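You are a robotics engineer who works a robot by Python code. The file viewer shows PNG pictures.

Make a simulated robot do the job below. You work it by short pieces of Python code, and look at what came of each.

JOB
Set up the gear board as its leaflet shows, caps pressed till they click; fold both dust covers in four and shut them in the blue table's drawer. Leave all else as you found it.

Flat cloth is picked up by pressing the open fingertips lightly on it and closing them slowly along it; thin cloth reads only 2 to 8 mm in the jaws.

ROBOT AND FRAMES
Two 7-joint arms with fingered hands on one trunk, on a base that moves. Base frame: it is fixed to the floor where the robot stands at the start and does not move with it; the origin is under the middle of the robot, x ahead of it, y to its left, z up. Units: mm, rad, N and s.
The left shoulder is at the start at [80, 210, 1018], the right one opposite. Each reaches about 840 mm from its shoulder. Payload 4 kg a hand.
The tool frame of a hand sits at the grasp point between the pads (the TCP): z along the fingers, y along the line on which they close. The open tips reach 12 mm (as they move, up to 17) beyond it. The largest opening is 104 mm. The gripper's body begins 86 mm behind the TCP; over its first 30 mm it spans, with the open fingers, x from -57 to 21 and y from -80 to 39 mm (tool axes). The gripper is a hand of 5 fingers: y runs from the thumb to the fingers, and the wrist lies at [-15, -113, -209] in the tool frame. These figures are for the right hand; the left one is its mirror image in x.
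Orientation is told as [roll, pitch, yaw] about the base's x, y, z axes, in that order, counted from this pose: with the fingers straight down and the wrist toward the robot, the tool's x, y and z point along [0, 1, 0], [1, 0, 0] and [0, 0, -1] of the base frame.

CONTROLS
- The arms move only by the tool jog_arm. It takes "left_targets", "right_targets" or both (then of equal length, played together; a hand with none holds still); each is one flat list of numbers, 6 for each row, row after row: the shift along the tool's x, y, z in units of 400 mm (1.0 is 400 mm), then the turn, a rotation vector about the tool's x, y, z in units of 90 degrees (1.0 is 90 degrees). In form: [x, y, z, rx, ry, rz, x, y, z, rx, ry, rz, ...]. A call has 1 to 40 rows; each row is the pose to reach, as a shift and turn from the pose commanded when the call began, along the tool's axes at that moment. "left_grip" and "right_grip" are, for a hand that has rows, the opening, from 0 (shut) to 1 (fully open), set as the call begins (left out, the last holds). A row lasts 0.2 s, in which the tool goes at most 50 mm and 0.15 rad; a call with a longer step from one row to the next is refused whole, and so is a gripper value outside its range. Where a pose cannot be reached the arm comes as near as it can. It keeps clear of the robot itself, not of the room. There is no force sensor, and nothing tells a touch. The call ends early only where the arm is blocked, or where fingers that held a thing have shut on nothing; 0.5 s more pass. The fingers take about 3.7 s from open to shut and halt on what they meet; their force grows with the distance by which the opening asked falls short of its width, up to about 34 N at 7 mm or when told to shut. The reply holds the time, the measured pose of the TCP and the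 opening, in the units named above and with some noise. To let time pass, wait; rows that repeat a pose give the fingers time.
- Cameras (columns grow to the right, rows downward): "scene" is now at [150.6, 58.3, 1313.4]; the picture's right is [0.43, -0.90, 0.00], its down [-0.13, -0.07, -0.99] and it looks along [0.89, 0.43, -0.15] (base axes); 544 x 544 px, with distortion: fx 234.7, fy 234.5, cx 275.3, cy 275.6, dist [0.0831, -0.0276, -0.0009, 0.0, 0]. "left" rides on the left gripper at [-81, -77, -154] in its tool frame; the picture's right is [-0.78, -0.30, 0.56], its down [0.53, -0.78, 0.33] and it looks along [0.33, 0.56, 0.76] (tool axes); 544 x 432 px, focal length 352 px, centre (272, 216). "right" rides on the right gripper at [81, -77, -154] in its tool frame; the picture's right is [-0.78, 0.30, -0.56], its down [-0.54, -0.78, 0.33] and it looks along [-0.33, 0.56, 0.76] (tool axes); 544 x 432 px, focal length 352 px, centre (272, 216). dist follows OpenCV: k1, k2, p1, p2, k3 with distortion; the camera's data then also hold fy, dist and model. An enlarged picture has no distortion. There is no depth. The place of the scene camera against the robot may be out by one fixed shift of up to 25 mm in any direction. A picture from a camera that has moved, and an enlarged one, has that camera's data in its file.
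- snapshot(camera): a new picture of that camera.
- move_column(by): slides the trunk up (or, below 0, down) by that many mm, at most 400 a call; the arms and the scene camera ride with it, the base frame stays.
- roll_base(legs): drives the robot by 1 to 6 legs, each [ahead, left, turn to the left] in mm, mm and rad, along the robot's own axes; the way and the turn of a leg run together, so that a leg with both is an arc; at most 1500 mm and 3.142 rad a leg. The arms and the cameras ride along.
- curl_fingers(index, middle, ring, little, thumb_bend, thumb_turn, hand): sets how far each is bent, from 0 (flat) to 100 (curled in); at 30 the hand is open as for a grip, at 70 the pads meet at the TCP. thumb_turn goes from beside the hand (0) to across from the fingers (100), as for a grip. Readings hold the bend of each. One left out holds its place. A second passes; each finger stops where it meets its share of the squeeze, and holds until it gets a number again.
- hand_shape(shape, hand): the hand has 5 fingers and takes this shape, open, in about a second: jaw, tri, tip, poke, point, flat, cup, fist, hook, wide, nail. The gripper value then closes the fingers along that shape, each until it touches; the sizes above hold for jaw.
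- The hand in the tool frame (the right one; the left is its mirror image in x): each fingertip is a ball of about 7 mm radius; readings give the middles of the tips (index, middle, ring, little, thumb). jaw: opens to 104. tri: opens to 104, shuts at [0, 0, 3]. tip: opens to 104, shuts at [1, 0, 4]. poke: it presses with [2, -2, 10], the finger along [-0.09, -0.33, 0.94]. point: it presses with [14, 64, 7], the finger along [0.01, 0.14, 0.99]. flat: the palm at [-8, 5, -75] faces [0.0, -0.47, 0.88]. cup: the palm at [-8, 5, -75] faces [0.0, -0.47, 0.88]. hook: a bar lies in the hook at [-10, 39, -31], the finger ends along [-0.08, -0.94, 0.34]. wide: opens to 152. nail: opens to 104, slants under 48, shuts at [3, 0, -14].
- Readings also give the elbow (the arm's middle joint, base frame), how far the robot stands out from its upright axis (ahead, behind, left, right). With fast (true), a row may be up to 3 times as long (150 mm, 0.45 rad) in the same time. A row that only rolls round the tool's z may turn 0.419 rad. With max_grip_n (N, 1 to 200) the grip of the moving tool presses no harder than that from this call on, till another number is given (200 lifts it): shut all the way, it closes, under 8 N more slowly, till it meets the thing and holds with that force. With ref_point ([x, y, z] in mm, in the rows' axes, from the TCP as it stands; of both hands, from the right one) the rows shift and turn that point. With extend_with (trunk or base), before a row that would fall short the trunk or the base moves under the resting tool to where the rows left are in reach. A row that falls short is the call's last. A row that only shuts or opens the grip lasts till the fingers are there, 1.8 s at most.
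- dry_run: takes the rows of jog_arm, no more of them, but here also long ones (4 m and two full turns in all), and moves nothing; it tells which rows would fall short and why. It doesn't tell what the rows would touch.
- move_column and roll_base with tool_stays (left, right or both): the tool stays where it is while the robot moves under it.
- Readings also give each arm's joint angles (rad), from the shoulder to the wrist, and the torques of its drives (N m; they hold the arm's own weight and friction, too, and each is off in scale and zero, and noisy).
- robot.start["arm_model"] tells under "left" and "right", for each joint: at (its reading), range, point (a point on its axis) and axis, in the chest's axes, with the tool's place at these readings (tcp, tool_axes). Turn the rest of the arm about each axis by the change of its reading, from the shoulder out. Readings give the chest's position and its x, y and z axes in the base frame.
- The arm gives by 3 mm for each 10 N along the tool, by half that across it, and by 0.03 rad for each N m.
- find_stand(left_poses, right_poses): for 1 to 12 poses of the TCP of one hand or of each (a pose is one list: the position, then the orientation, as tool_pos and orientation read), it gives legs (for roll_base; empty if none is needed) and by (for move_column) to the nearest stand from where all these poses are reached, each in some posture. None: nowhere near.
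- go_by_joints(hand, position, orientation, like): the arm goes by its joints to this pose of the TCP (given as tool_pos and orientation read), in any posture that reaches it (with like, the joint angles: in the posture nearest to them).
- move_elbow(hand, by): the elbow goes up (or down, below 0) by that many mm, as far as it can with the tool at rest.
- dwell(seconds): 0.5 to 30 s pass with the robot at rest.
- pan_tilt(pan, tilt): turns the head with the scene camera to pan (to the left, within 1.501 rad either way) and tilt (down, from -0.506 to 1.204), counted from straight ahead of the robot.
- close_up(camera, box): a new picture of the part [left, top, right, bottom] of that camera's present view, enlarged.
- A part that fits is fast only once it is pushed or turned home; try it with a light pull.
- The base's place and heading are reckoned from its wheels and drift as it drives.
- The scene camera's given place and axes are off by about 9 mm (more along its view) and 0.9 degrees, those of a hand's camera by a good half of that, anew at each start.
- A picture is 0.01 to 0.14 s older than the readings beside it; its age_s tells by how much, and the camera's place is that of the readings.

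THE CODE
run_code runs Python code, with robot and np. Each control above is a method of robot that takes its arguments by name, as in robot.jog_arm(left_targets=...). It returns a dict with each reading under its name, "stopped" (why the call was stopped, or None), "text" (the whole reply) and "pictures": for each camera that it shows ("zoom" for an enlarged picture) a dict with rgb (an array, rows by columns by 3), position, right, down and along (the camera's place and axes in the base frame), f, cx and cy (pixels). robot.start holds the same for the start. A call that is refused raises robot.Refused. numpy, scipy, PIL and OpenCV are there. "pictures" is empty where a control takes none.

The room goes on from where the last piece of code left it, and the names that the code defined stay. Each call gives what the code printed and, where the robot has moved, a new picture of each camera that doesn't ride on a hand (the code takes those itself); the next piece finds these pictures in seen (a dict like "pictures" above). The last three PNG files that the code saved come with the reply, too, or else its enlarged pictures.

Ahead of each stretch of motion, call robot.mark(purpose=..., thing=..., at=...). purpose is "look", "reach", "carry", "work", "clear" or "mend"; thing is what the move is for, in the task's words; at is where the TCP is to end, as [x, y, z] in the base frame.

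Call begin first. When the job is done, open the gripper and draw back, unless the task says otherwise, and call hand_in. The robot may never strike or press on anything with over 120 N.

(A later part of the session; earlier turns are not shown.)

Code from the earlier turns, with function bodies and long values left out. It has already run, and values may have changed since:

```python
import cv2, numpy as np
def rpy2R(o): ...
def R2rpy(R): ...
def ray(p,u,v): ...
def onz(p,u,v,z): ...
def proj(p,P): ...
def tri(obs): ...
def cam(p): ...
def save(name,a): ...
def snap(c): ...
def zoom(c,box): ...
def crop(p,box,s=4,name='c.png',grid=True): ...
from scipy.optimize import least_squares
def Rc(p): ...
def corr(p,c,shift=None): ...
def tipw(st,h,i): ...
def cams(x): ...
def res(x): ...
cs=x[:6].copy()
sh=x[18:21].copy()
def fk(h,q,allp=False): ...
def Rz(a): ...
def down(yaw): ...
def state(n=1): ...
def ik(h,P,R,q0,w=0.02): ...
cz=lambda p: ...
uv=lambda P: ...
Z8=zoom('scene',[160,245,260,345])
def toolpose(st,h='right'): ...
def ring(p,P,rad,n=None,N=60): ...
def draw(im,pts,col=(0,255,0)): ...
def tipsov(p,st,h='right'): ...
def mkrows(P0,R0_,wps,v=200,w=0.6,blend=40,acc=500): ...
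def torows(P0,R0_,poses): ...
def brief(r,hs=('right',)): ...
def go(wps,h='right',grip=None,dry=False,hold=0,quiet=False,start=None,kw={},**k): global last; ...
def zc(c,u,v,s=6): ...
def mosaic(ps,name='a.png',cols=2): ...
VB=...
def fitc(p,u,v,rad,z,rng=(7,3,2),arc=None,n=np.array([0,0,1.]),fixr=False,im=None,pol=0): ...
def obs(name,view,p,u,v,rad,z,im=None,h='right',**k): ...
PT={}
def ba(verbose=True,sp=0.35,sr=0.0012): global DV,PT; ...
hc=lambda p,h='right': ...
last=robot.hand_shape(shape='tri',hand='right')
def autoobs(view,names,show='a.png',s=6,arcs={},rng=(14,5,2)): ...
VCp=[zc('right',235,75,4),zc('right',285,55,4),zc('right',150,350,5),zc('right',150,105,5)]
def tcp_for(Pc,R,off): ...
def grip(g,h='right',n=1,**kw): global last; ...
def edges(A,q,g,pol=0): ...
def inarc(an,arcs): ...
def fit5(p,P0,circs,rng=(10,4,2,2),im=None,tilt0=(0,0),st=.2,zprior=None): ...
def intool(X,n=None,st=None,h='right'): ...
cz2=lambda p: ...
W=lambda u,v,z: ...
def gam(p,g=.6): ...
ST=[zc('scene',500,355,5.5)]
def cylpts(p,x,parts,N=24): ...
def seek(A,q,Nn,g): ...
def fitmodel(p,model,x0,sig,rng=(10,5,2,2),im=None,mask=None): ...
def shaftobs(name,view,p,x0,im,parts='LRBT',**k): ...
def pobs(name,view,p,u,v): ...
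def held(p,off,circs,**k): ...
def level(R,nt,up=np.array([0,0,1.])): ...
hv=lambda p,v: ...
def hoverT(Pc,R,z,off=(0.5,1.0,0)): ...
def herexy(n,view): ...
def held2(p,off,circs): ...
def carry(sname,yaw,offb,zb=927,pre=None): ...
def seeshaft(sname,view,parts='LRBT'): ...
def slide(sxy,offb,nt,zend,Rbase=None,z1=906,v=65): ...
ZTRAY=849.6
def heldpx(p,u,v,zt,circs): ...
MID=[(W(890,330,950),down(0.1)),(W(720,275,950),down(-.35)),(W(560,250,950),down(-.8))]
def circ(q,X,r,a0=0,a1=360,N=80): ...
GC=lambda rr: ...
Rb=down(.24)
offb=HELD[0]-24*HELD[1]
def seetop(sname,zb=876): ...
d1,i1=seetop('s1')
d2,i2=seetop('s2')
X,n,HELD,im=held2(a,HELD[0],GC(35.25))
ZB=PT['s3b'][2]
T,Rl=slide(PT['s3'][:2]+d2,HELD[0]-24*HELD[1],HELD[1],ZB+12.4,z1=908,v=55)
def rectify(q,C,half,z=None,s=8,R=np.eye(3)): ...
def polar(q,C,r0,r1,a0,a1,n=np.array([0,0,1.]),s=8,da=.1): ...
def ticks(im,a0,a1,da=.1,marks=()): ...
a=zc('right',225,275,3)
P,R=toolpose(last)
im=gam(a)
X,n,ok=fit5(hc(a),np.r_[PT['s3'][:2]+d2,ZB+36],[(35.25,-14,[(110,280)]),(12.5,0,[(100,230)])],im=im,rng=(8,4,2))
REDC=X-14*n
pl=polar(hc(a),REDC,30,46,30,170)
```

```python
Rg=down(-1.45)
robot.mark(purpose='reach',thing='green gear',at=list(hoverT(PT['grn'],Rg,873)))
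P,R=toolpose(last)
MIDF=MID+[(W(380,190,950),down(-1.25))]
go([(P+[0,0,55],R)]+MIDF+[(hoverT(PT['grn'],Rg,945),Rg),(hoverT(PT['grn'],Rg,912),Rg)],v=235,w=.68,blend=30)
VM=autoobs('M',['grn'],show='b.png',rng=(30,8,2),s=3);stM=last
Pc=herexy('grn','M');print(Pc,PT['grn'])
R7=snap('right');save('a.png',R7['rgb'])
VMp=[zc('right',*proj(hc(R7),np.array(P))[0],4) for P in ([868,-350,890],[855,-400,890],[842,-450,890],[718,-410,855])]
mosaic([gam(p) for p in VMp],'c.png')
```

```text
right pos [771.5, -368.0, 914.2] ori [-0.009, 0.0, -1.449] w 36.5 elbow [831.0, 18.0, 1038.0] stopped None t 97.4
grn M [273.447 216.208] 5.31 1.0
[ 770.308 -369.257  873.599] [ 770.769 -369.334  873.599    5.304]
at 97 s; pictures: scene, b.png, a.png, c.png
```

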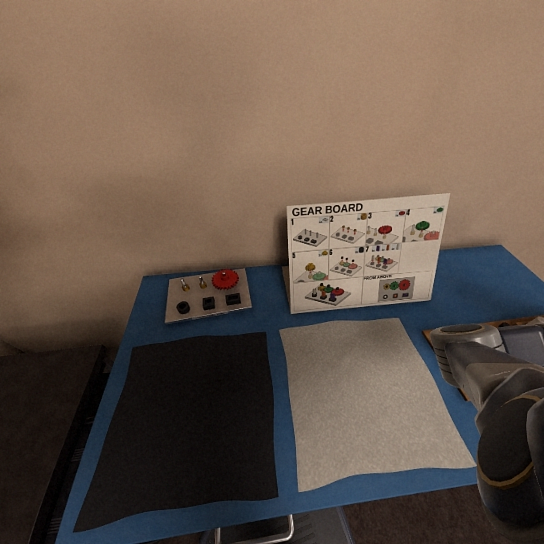

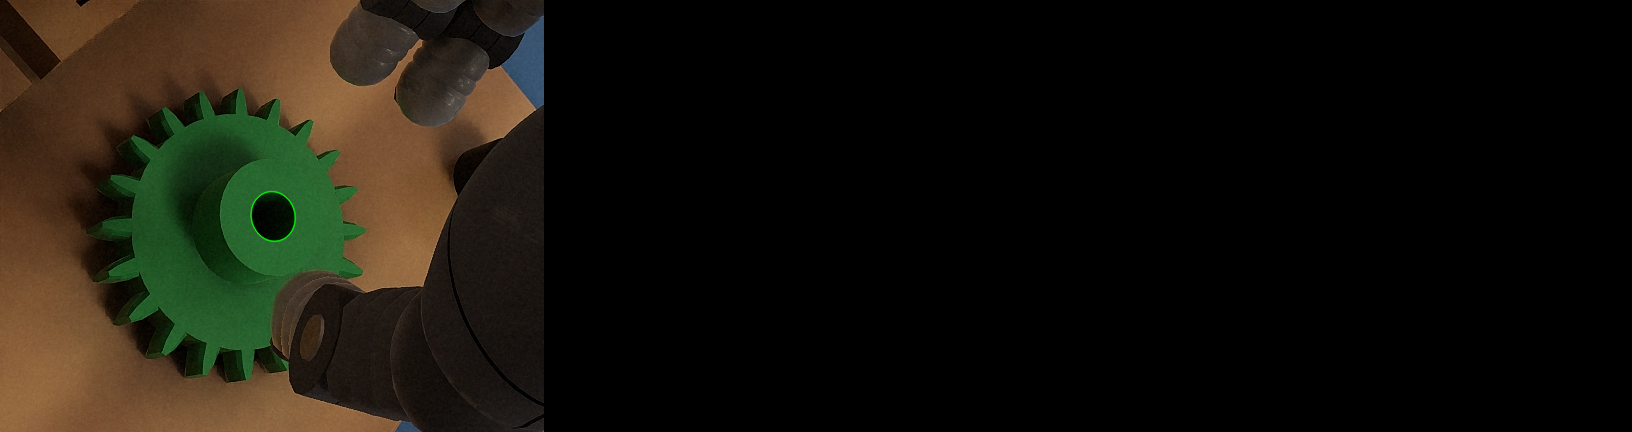

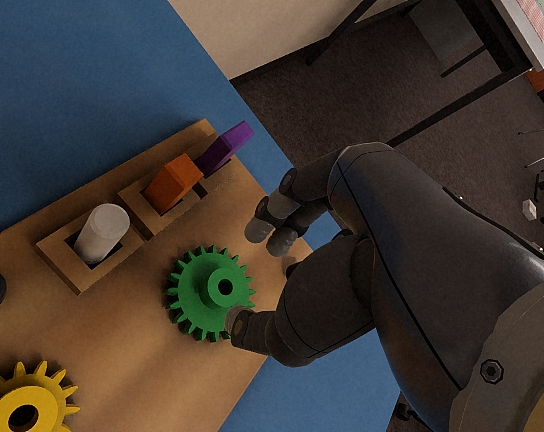

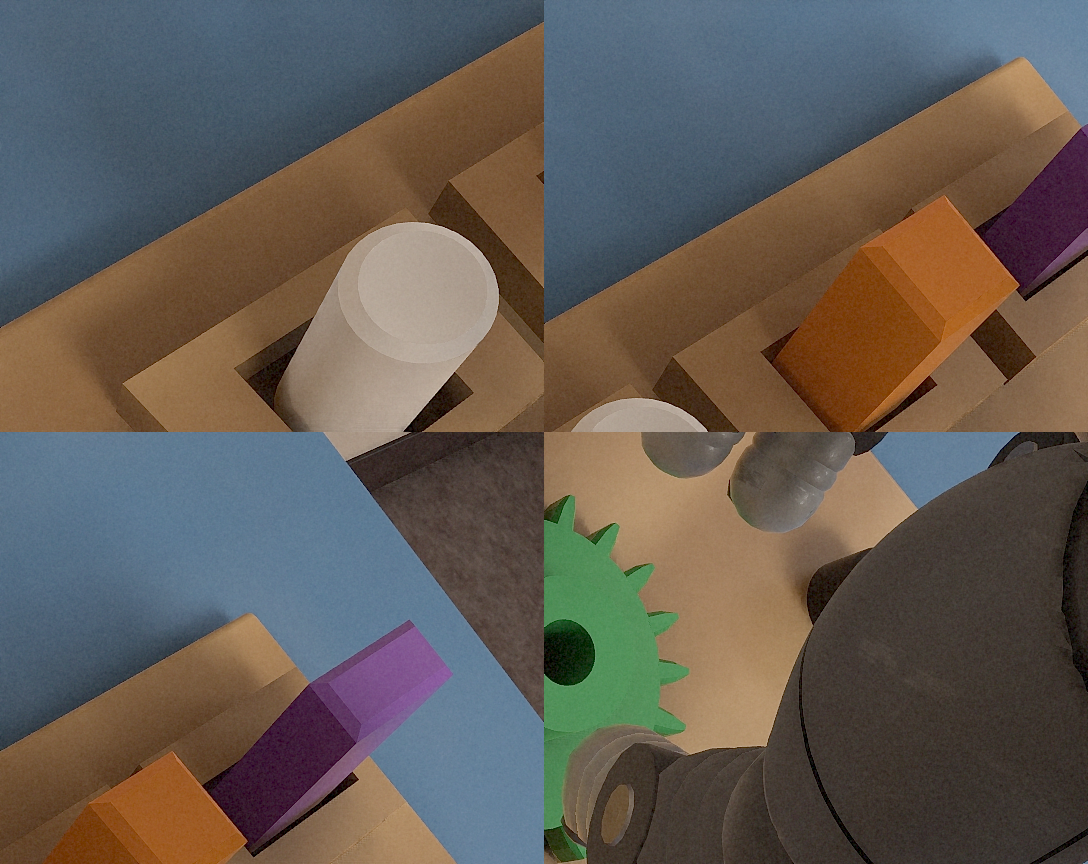

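```python
VMp=[zc('right',100,235,5),zc('right',170,185,5),zc('right',225,150,5)]
go([(hoverT(Pc,Rg,890,(1.1,.6,0)),Rg),(hoverT(Pc,Rg,872.8,(1.1,.6,0)),Rg)],v=90,acc=300,blend=5)
assert abs(last['right_tool_pos'][2]-872.8)<1.8
grip(0,max_grip_n=10)
a=zc('right',236,278,4);X,n,HELD,im0=held2(a,[.5,0,-1],GC(26.25));save('a.png',im0)
```

```text
right pos [769.1, -369.1, 872.6] ori [0.005, 0.002, -1.449] w 36.5 elbow [823.0, 25.0, 1027.0] stopped None t 98.5
right pos [769.2, -369.1, 872.9] ori [0.005, 0.0, -1.449] w 18.3 elbow [823.0, 25.0, 1027.0] stopped None t 100.2
[[9.3, 15.8, 4.3], [-7.2, 14.8, 2.9], [-24.8, -7.3, -59.2], [-36.4, -8.1, -65.5], [0.3, -17.8, 3.0]]
held (array([ 1.41 ,  0.312, -1.059]), array([ 0.008,  0.003, -1.   ])) 0.98
at 100 s; pictures: scene, a.png
```

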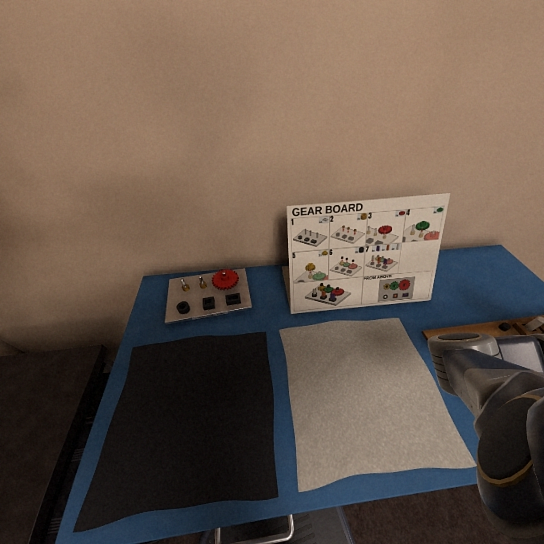

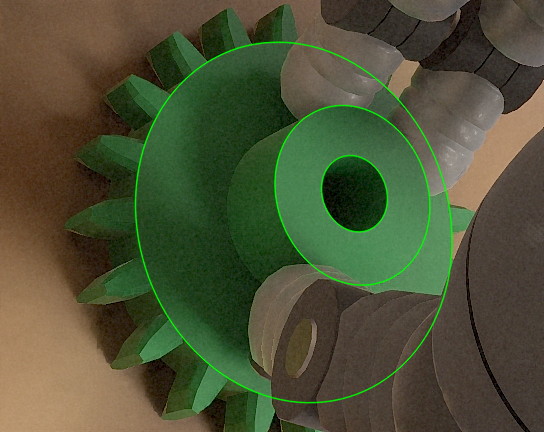

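```python
pl=polar(hc(a),X-14*n,22,37,-70,80,n=n);save('b.png',ticks(pl,-70,80))
Z9=zc('scene',210,293,6);save('a.png',gam(Z9))
SOBS=[(Z8,PT['s1'][:3]+[0,0,2],(121,189)),(Z8,PT['s2'][:3]+[0,0,2],(217.5,174)),(Z8,PT['s3'][:3]+[0,0,2],(345.5,154)),
(Z8,PT['k2BL'][:3],(231,289)),(Z8,PT['k2BR'][:3],(290,280)),(Z8,PT['k2FLb'][:3],(238,355.5)),(Z8,PT['k2FRb'][:3],(298,346)),(Z8,PT['k3BL'][:3],(352,272.5)),(Z8,PT['k3BR'][:3],(430,260.5)),(Z8,PT['k3FLb'][:3],(360,331)),(Z8,PT['k3FRb'][:3],(438.5,318.5)),
(ST[0],PT['red'][:3],(201,222)),(ST[0],PT['yel'][:3],(411.5,216)),(ST[0],PT['sp3'][:3],(289.5,136))]
def fs(y): return np.r_[np.concatenate([proj(corr(p,y[:6],Rz(-.089)@y[6:]),P)[0]-np.array(u)-.5 for p,P,u in SOBS]),y/np.array([6,6,9]+[.01]*3+[12]*3)]
s=least_squares(fs,np.r_[cs,sh],x_scale='jac');CS=s.x;print(CS,s.fun[:-9].round(1))
sc=lambda p,head=-.089:corr(p,CS[:6],Rz(head)@CS[6:])
pl=polar(sc(Z9),np.r_[PT['s3'][:2],ZB+22],30,46,30,170);save('c.png',ticks(pl,30,170,marks=77.5+13.846*np.arange(-3,7)))
```

```text
[ -0.569   1.642   5.81    0.01   -0.01   -0.007   2.436   1.645 -12.137] [ 0.5 -2.9 -0.  -2.4 -1.5 -1.6  0.7  1.5 -0.4  1.   1.6  0.8  0.2  0.1  0.2  1.8 -1.1  1.2  0.6  0.7 -0.7  0.1 -1.  -0.5  0.8 -0.3 -0.   0.4]
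at 100 s; pictures: b.png, a.png, c.png
```

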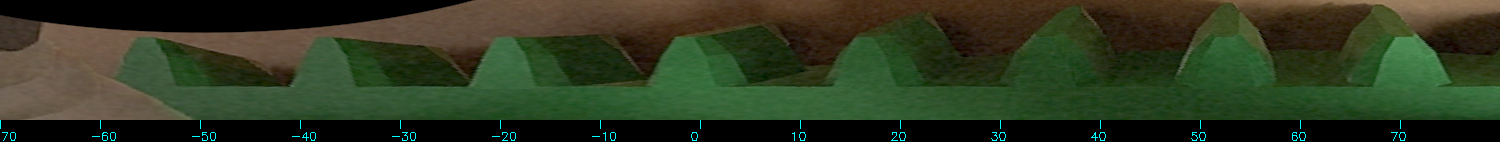

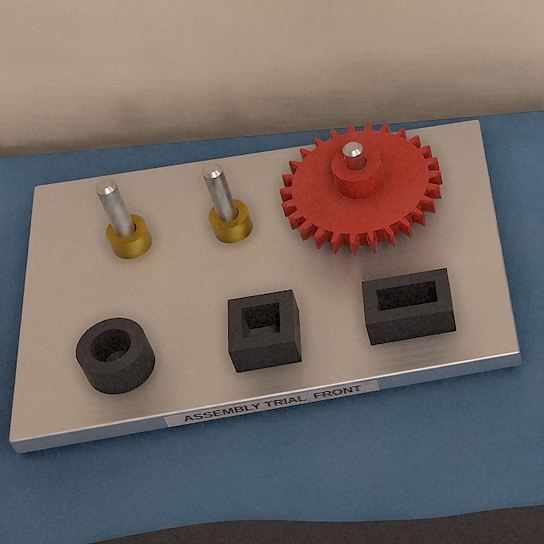

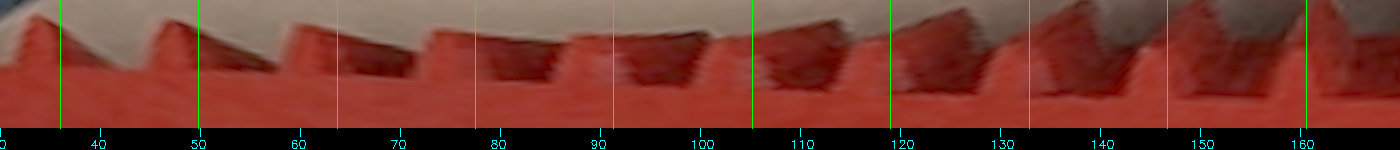

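```python
robot.mark(purpose='carry',thing='green gear',at=[1306,418,889])
P,R=toolpose(last);Rb=down(np.radians(11.2));offb=HELD[0]-24*HELD[1];T=np.r_[PT['s2'][:2],922]-Rb@offb
go([(P+[0,0,80],R)]+[(p+[0,0,5],r) for p,r in MIDF[::-1]]+[(T+[-50,-25,10],Rb),(T,Rb)],v=240,w=.68,blend=40)
d1,i1=seetop('s1')
a=zc('right',236,278,4);X,n,HELD,im=held2(a,HELD[0],GC(26.25));mosaic([i1,im],'a.png',2)
pl=polar(hc(a),X-14*n,22,37,30,180,n=n);save('b.png',ticks(pl,30,180,marks=2.9+18*np.arange(2,10)))
save('c.png',gam(snap('right')))
```

```text
right pos [1307.1, 417.6, 944.9] ori [0.0, 0.0, 0.192] w 16.5 elbow [925.0, 301.0, 1048.0] stopped None t 106.3
s1 [1314.754  468.91   900.605  876.       4.992] 0.97 shift [-0.148 -0.417]
held (array([ 2.745,  0.362, -0.754]), array([-0.023, -0.006, -1.   ])) 0.97
at 106 s; pictures: scene, a.png, b.png, c.png
```

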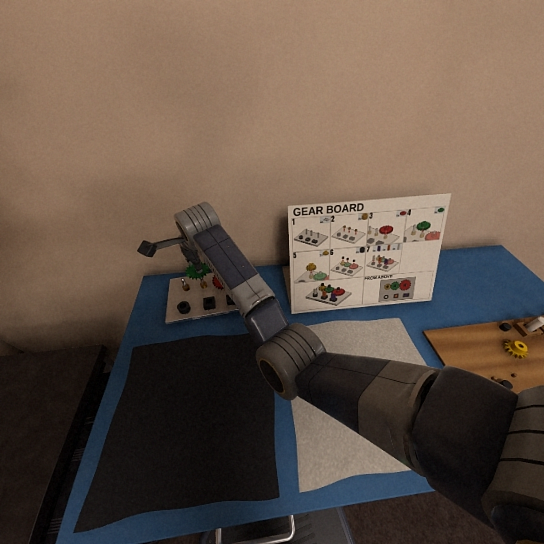

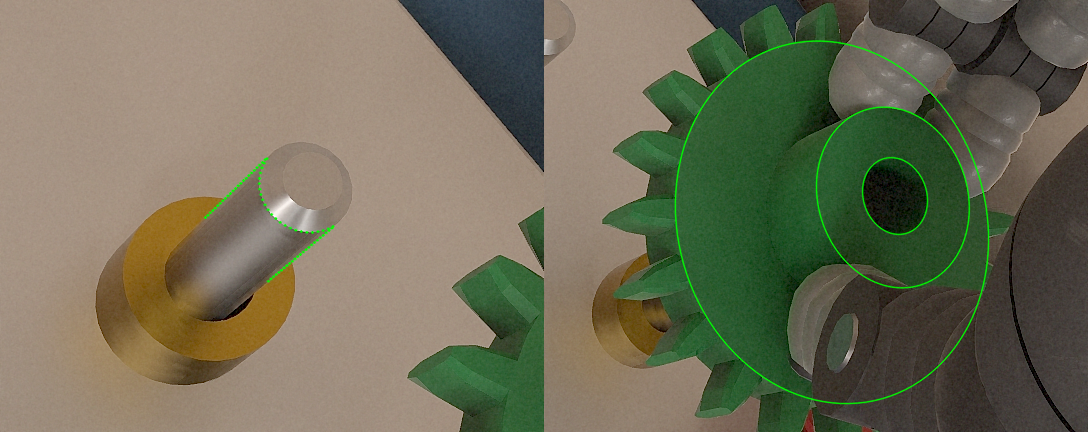

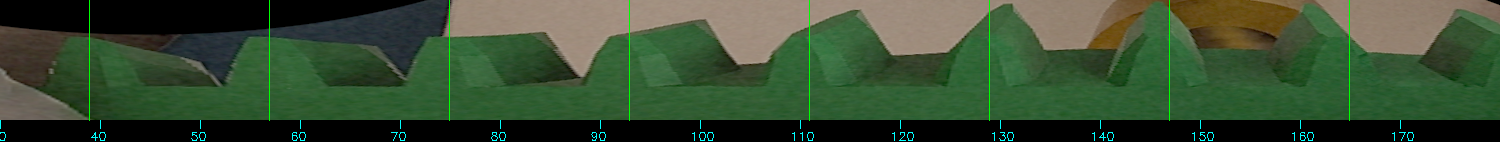

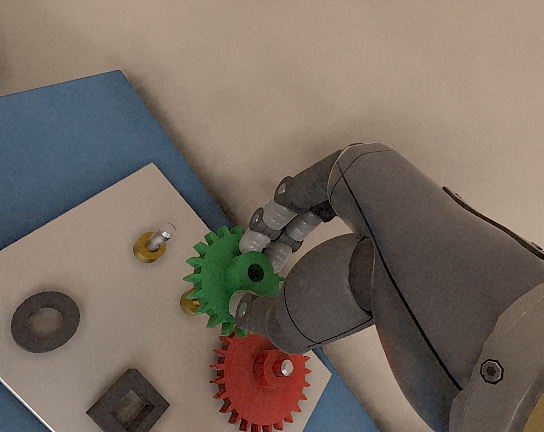

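```python
b=zc('right',255,378,4);im=gam(b)
Xr,nr,ok=fit5(hc(b),np.r_[PT['s3'][:2],ZB+36],[(35.25,-14,[(60,240)])],im=im,rng=(8,4,2),st=.003,zprior=.01);print(Xr,ok)
save('a.png',im);save('b.png',ticks(polar(hc(b),Xr-[0,0,14],30,46,60,200),60,200,marks=77.5+13.846*np.arange(-1,9)))
```

```text
[1294.14   349.652  890.557] 0.9
at 106 s; pictures: a.png, b.png
```

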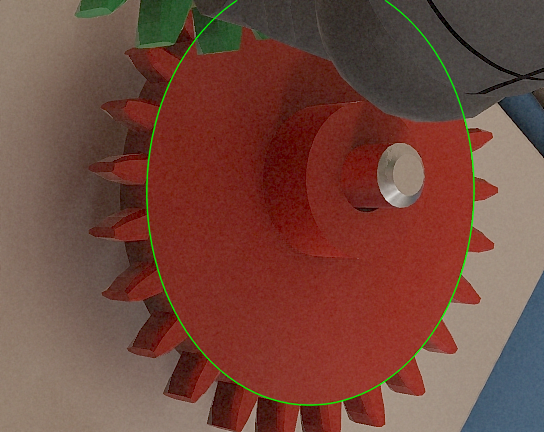

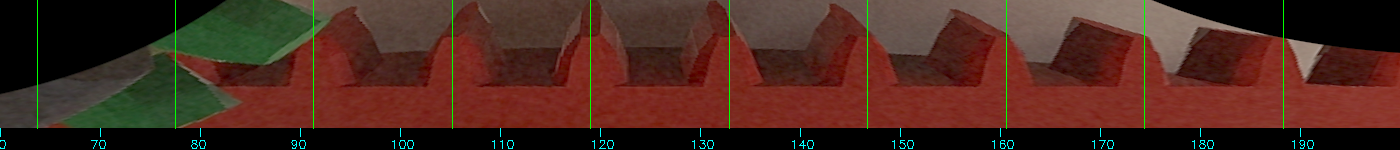

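```python
P,R=toolpose(last)
T,Rl=slide(PT['s2'][:2]+d1,HELD[0]-24*HELD[1],HELD[1],ZB+12.0,Rbase=Rz(np.radians(1.4))@R,z1=908,v=50)
a=zc('right',240,300,2.5);im=gam(a);X,n,H2,im=held(a,HELD[0],GC(26.25),rng=(5,3,2));print(X,n);mosaic([gam(a),im],'a.png')
```

```text
right pos [1306.3, 415.0, 889.8] ori [-0.019, 0.003, 0.216] w 16.5 elbow [915.0, 294.0, 1034.0] stopped None t 107.9
aim [1306.355  415.493  889.868] [-0.023  0.006  0.216] [0.23, 13.14, -1.03, 6.53, -0.23, 0.61, 0.07]
held (array([ 3.259,  0.941, -0.993]), array([-0.02 ,  0.001, -1.   ])) 0.75
[1306.519  418.404  890.728] [ 0.004 -0.001  1.   ]
at 108 s; pictures: scene, a.png
```

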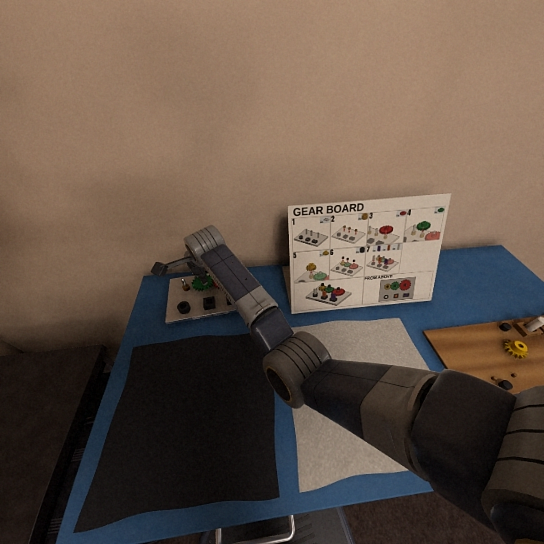

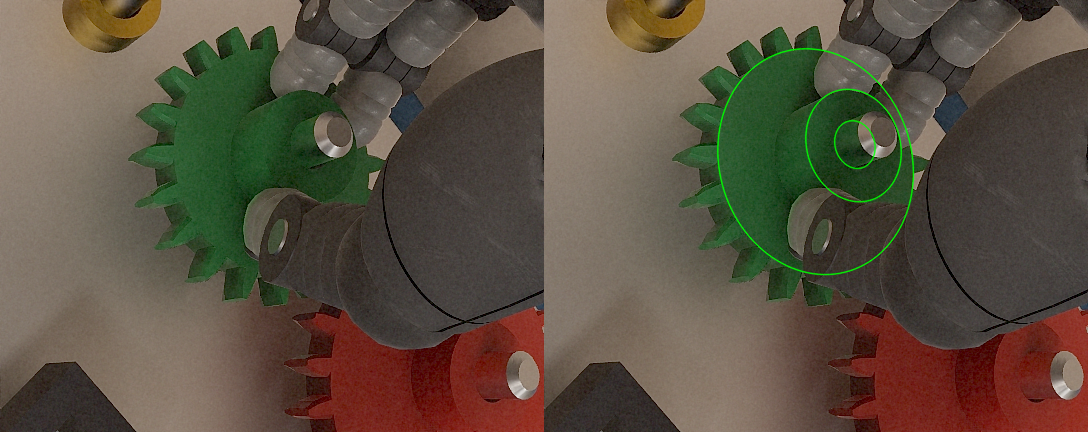

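```python
robot.mark(purpose='clear',thing='green gear',at=list(T(930)))
grip(0.35)
a=zc('right',232,275,4);im=gam(a)
Xg,ng,ok=fit5(hc(a),np.r_[PT['s2'][:2]+d1,ZB+36],[(26.25,-14,[(110,280)]),(12.5,0,[(100,230)])],im=im,rng=(8,4,2));print(Xg,ng,ok)
save('c.png',ticks(polar(hc(a),Xg-14*ng,22,37,30,180),30,180,marks=2.9+18*np.arange(2,10)))
Rg=down(-1.35)
robot.mark(purpose='reach',thing='yellow gear',at=list(hoverT(PT['yel'],Rg,873)))
P,R=toolpose(last)
go([(P+[0,0,55],R)]+MIDF+[(hoverT(PT['yel'],Rg,945),Rg),(hoverT(PT['yel'],Rg,912),Rg)],v=235,w=.68,blend=30)
VN=autoobs('N',['yel'],show='b.png',rng=(30,8,2),s=4);stN=last
Pc=herexy('yel','N');print(Pc,PT['yel'])
R8=snap('right');Z10=zc('scene',210,293,6);mosaic([gam(R8),gam(Z10)],'a.png')
```

```text
right pos [1306.1, 415.1, 889.9] ori [-0.026, 0.009, 0.215] w 35.6 elbow [916.0, 294.0, 1035.0] stopped None t 109.4
[[9.4, 25.5, 4.4], [-8.5, 24.9, 4.1], [-24.9, -6.7, -57.1], [-35.7, -8.1, -61.3], [0.4, -26.2, 2.9]]
[1306.184  418.466  890.356] [0.    0.002 1.   ] 0.93
right pos [823.7, -267.6, 908.9] ori [0.002, 0.002, -1.347] w 35.6 elbow [846.0, 104.0, 990.0] stopped None t 115.3
yel N [272.888 214.829] 5.32 1.0
[ 821.794 -266.432  873.636] [ 822.107 -266.267  873.636    5.312]
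at 115 s; pictures: scene, c.png, b.png, a.png
```

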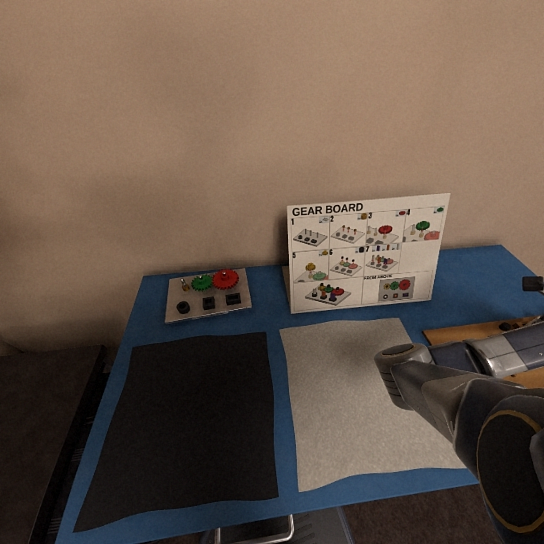

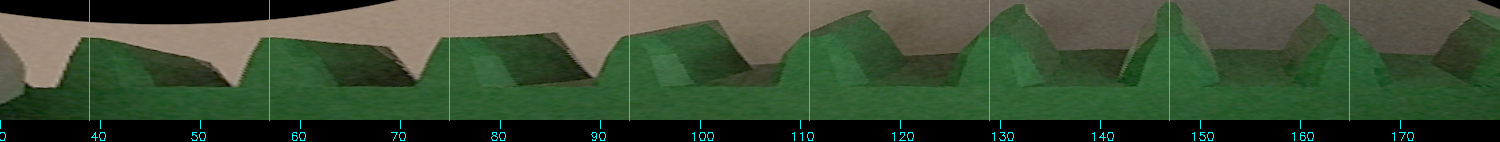

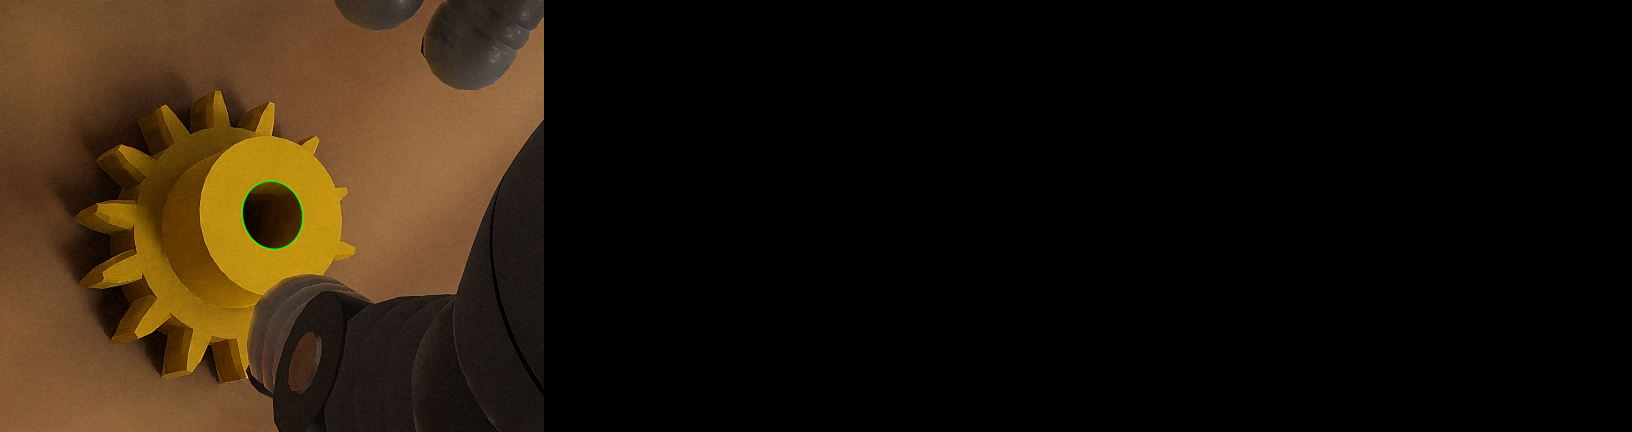

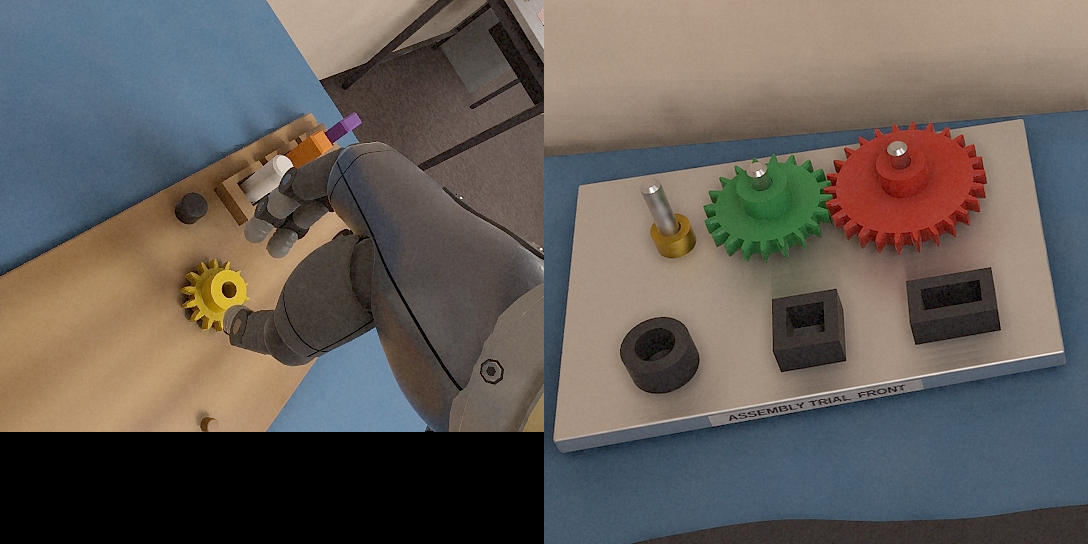

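```python
VNp=[zc('right',191,207,6)]
go([(hoverT(Pc,Rg,890,(.7,.5,0)),Rg),(hoverT(Pc,Rg,872.8,(.7,.5,0)),Rg)],v=90,acc=300,blend=5)
assert abs(last['right_tool_pos'][2]-872.8)<1.8
grip(0,max_grip_n=9)
a=zc('right',240,278,5);X,n,HELD,im0=held2(a,[.5,0,-1],GC(17.25));save('a.png',im0)
save('b.png',ticks(polar(hc(a),X-14*n,13,28,-70,80,n=n),-70,80));print(np.degrees(last['right_orientation'][2]))
```

```text
right pos [821.3, -265.7, 872.2] ori [0.002, 0.004, -1.346] w 35.6 elbow [834.0, 118.0, 979.0] stopped None t 116.5
right pos [821.2, -265.8, 872.5] ori [0.002, 0.002, -1.347] w 18.7 elbow [834.0, 118.0, 979.0] stopped None t 118.2
[[9.7, 12.3, 3.8], [-8.7, 15.8, 2.8], [-25.4, -7.1, -60.2], [-36.2, -8.1, -65.4], [-0.1, -17.4, 3.3]]
held (array([-0.328, -0.358, -2.044]), array([ 0.018,  0.016, -1.   ])) 0.97
-77.17741500412188
at 118 s; pictures: scene, a.png, b.png
```

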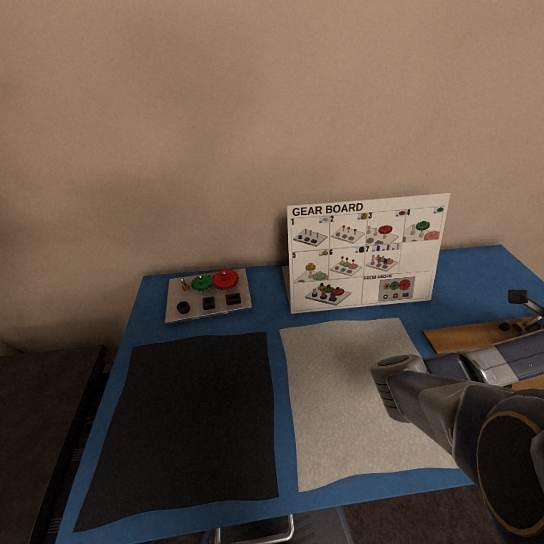

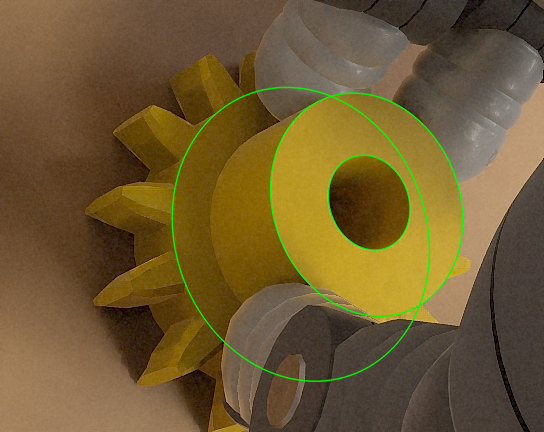

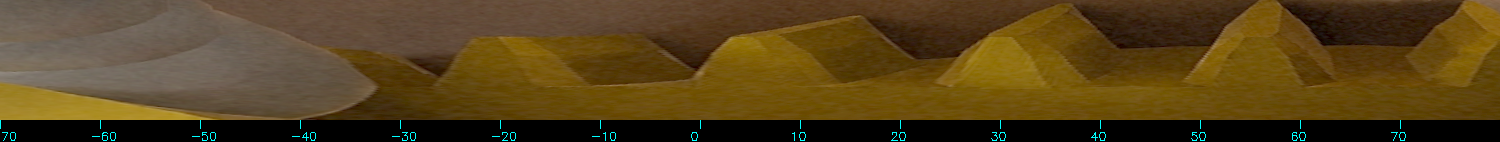

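```python
robot.mark(purpose='carry',thing='yellow gear',at=[1315,469,889])
P,R=toolpose(last);Rb=down(np.radians(19));offb=HELD[0]-24*HELD[1];T=np.r_[PT['s1'][:2],925]-Rb@offb
go([(P+[0,0,80],R)]+[(p+[0,0,5],r) for p,r in MIDF[::-1]]+[(T+[-50,-35,10],Rb),(T,Rb)],v=240,w=.68,blend=40)
a=zc('right',240,278,5);X,n,HELD,im=held2(a,HELD[0],GC(17.25))
pl=polar(hc(a),X-14*n,13,28,30,180,n=n);save('b.png',ticks(pl,30,180,marks=23.2+25.714*np.arange(1,7)))
R9=snap('right');mosaic([gam(R9),im],'a.png',2)
```

```text
right pos [1317.6, 468.8, 945.4] ori [0.0, 0.002, 0.33] w 17.6 elbow [940.0, 318.0, 1075.0] stopped None t 124.5
held (array([ 0.464,  0.078, -1.711]), array([ 0.022,  0.008, -1.   ])) 0.97
at 124 s; pictures: scene, b.png, a.png
```

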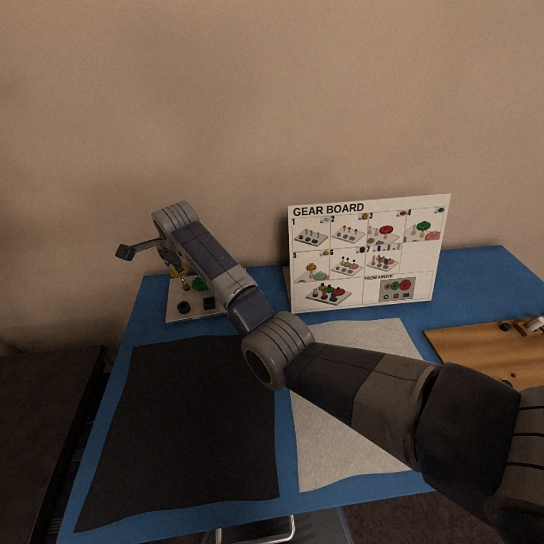

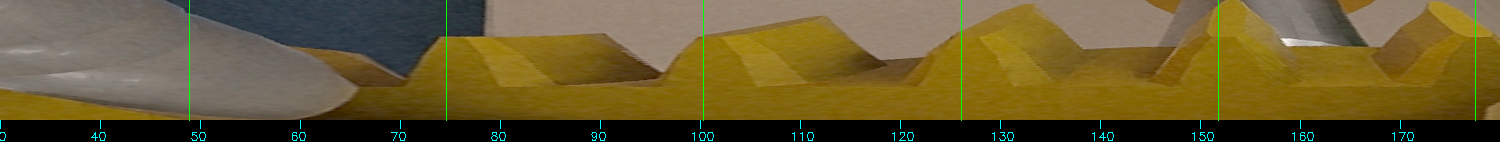

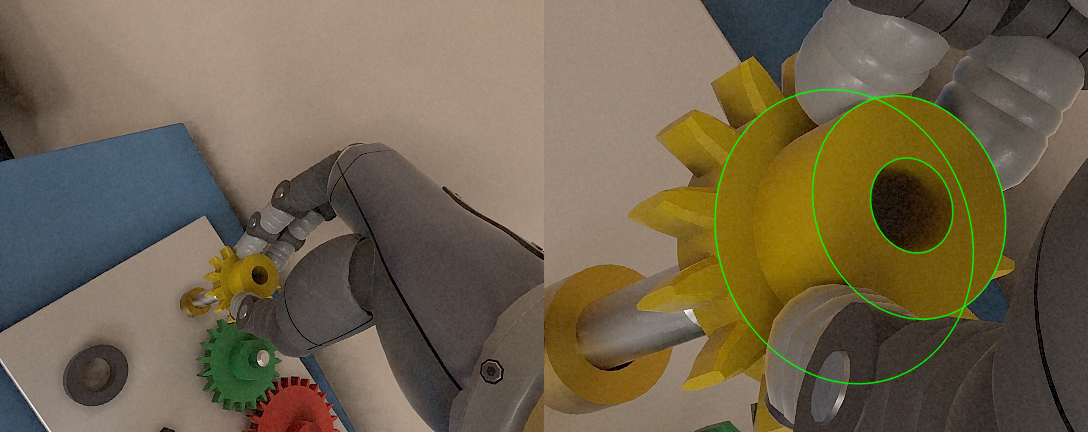

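```python
d2,i2=seetop('s2',zb=892)
b=zc('right',240,365,5);im=gam(b)
Xg,ng,ok=fit5(hc(b),np.r_[PT['s2'][:2],ZB+36],[(26.25,-14,[(60,240)])],im=im,rng=(8,4,2),st=.003,zprior=.01);print(Xg,ok)
save('b.png',ticks(polar(hc(b),Xg-[0,0,14],22,37,60,200),60,200,marks=3.3+18*np.arange(4,11)))
c=zc('right',96,374,6);imc=gam(c);f=fitc(hc(c),*proj(hc(c),onz(hc(R9),96,372,872))[0],16,ZB+18,rng=(25,10,4,2),im=imc);print(f);K1=[(cam(c),f)]
mosaic([i2,im,imc],'a.png',3)
```

```text
s2 [1306.95   418.39   900.553  892.       5.   ] 0.79 shift [ 0.682 -0.295]
[1306.667  418.165  890.557] 0.96
{'uv': array([292.113, 218.608]), 'k': np.float64(0.06664117364074637), 'P': array([1241.281,  484.198,  872.557]), 'r': np.float64(15.934422302052225), 'ok': 0.99}
at 124 s; pictures: b.png, a.png
```

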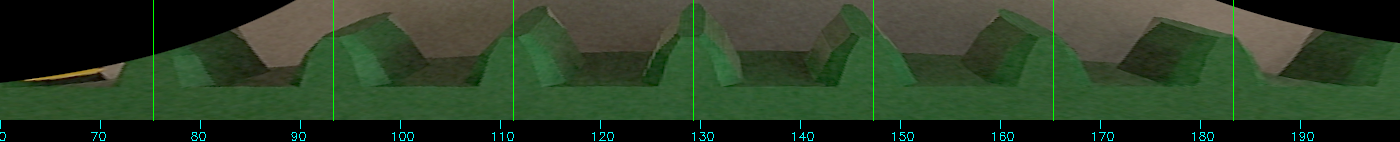

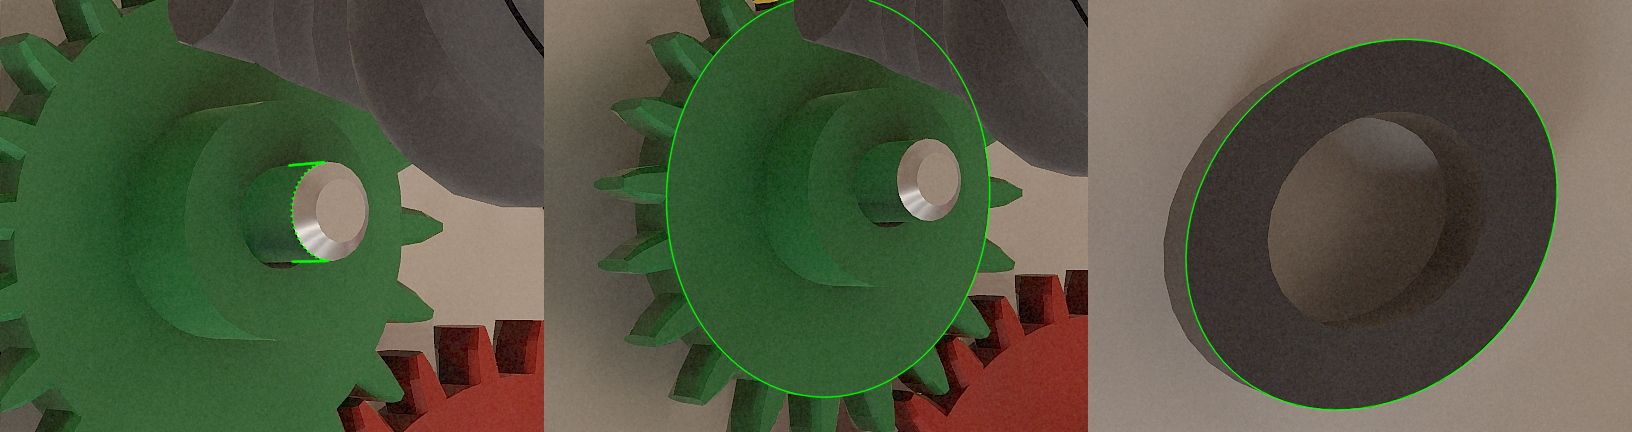

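```python
K1=PT['s1'][:2]+(f['P'][:2]-(PT['s1'][:2]+d2));print(K1)
T,Rl=slide(PT['s1'][:2]+d2*[.8,1.2],HELD[0]-24*HELD[1],HELD[1],ZB+12.0,z1=908,v=50)
a=zc('right',240,300,3);im=gam(a);X,n,H2,im=held(a,HELD[0],GC(17.25)[1:],rng=(5,3,2));print(X,n);mosaic([gam(a),im],'a.png')
```

```text
[1240.599  484.494]
right pos [1315.4, 468.3, 888.9] ori [0.017, -0.01, 0.328] w 17.6 elbow [928.0, 311.0, 1057.0] stopped None t 126.3
aim [1315.526  468.548  888.836] [ 0.022 -0.008  0.33 ] [-0.26, 15.19, -1.26, 6.29, -0.11, 0.87, 0.13]
held (array([ 3.123, -2.505, -7.841]), array([ 0.049,  0.   , -0.999])) 0.89
[1311.99   470.298  896.768] [-0.019  0.027  0.999]
at 126 s; pictures: scene, a.png
```

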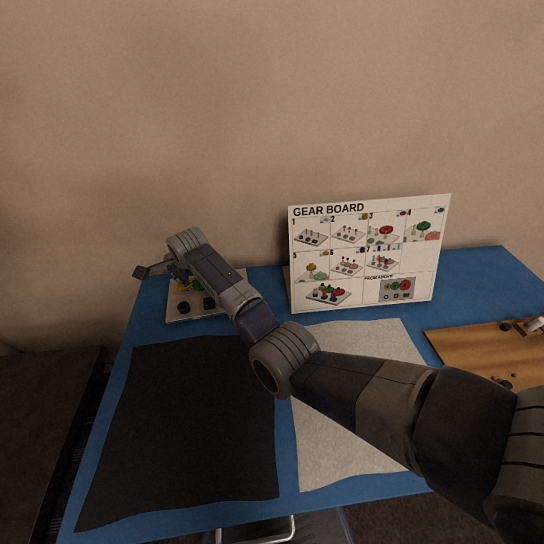

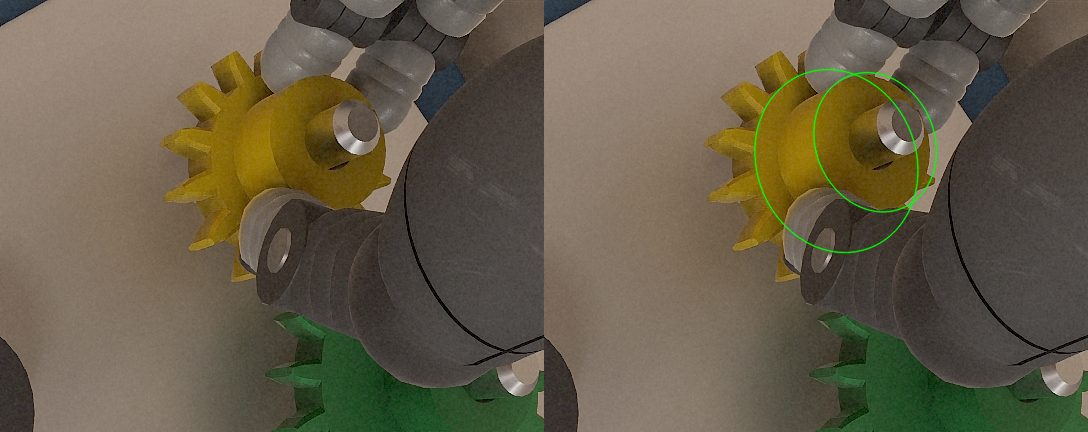

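```python
robot.mark(purpose='clear',thing='yellow gear',at=list(T(930)))
grip(0.33)
a=zc('right',236,275,5);im=gam(a)
Xy,ny,ok=fit5(hc(a),np.r_[PT['s1'][:2]+d2,ZB+36],[(17.25,-14,[(110,280)]),(12.5,0,[(100,300),(0,80)])],im=im,rng=(8,4,2),st=.01);print(Xy,ny,ok)
def hullmodel(q,Pw,N=120):
    """outline of a convex point set: support points in N fixed directions"""
    u=proj(q,Pw);a=np.linspace(0,2*np.pi,N,endpoint=False);D=np.c_[np.cos(a),np.sin(a)]
    return u[(u@D.T).argmax(0)],D
def capcloud(C,r,H,f,n=np.array([0,0,1.])):
    t=np.linspace(0,2*np.pi,180,endpoint=False);E=np.c_[np.cos(t),np.sin(t),0*t];M=level(np.eye(3),n).T
    rs=[(r,0)]+[(r-f+f*np.cos(p),H-f+f*np.sin(p)) for p in np.linspace(0,np.pi/2,7)]
    return np.array(C)+np.concatenate([E*a+[0,0,b] for a,b in rs])@M.T
ims=[im]
for p,c in [(VNp[0],(872.8,-300.6)),(VCp[2],(771,-161)),(VCp[3],(872.8,-300.6))]:
    q=hc(p);im=gam(p)
    x,ok=fitmodel(q,lambda x:hullmodel(q,capcloud([x[0],x[1],ZTRAY],x[2],x[3],x[4])),[c[0],c[1],9.4,15,2],[20,20,2,10,1],im=im,rng=(20,10,5,2,2));print(x,ok);ims.append(im)
mosaic(ims,'a.png')
```

```text
right pos [1315.5, 468.6, 889.1] ori [0.016, -0.01, 0.33] w 33.0 elbow [928.0, 312.0, 1057.0] stopped None t 127.8
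[[9.1, 23.8, 4.6], [-8.9, 23.9, 3.9], [-25.0, -6.8, -57.5], [-36.6, -7.9, -63.8], [-0.4, -24.9, 2.8]]
[1315.194  469.127  890.105] [0.003 0.002 1.   ] 0.9
[ 872.708 -301.054    9.487   14.895    1.926] 1.0
[ 771.072 -161.41     9.495   15.262    2.187] 0.99
[ 872.989 -301.039    9.461   15.042    1.988] 0.97
at 128 s; pictures: scene, a.png
```

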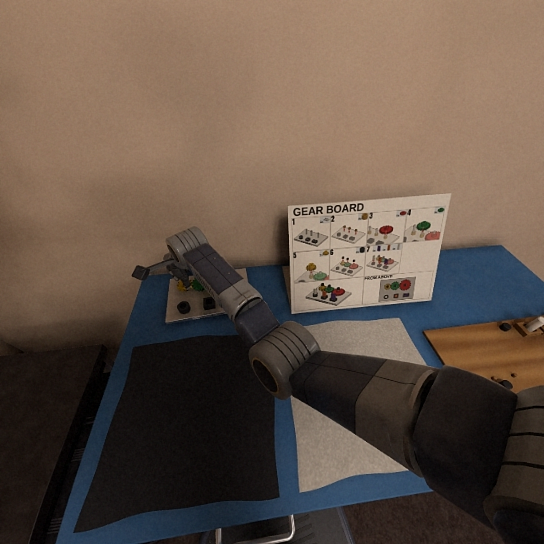

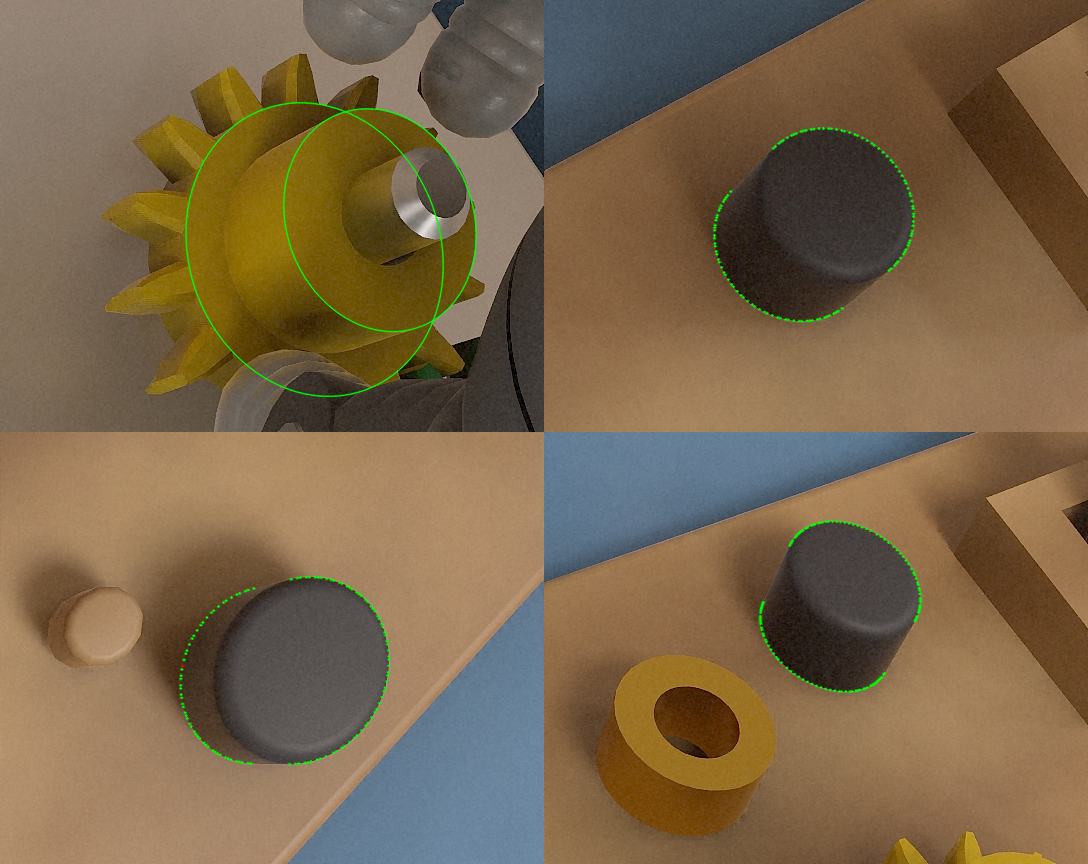

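```python
print('holder corner top',tri([(hc(VNp[0]),453,69),(hc(VCp[3]),443,66)]),'bottom',onz(hc(VNp[0]),403,112,ZTRAY))
print('holder w near corner',onz(hc(VB[1]),433,143,867.6),onz(hc(VB[1]),410,172,ZTRAY))
print('stub',onz(hc(VCp[2]),105,193,857.6))
print('white top',tri([(hc(VB[3]),232,151),(hc(VMp[0]),*proj(hc(VMp[0]),onz(hc(R7),112,219,910))[0])]))
print('cap3',onz(hc(VB[4]),497,152,ZTRAY))
a=zc('scene',180,268,6)
mosaic([gam(p) for p in VMp]+[gam(a)],'a.png')
```

```text
holder corner top (array([ 869.988, -330.027,  864.365]), [0.06, 0.06]) bottom [ 870.085 -330.807  849.6  ]
holder w near corner [ 837.599 -318.403  867.6  ] [ 837.008 -323.187  849.6  ]
stub [ 790.557 -155.256  857.6  ]
white top (array([ 848.562, -349.365,  902.942]), [0.21, 0.21])
cap3 [ 714.149 -428.101  849.6  ]
at 128 s; pictures: a.png
```

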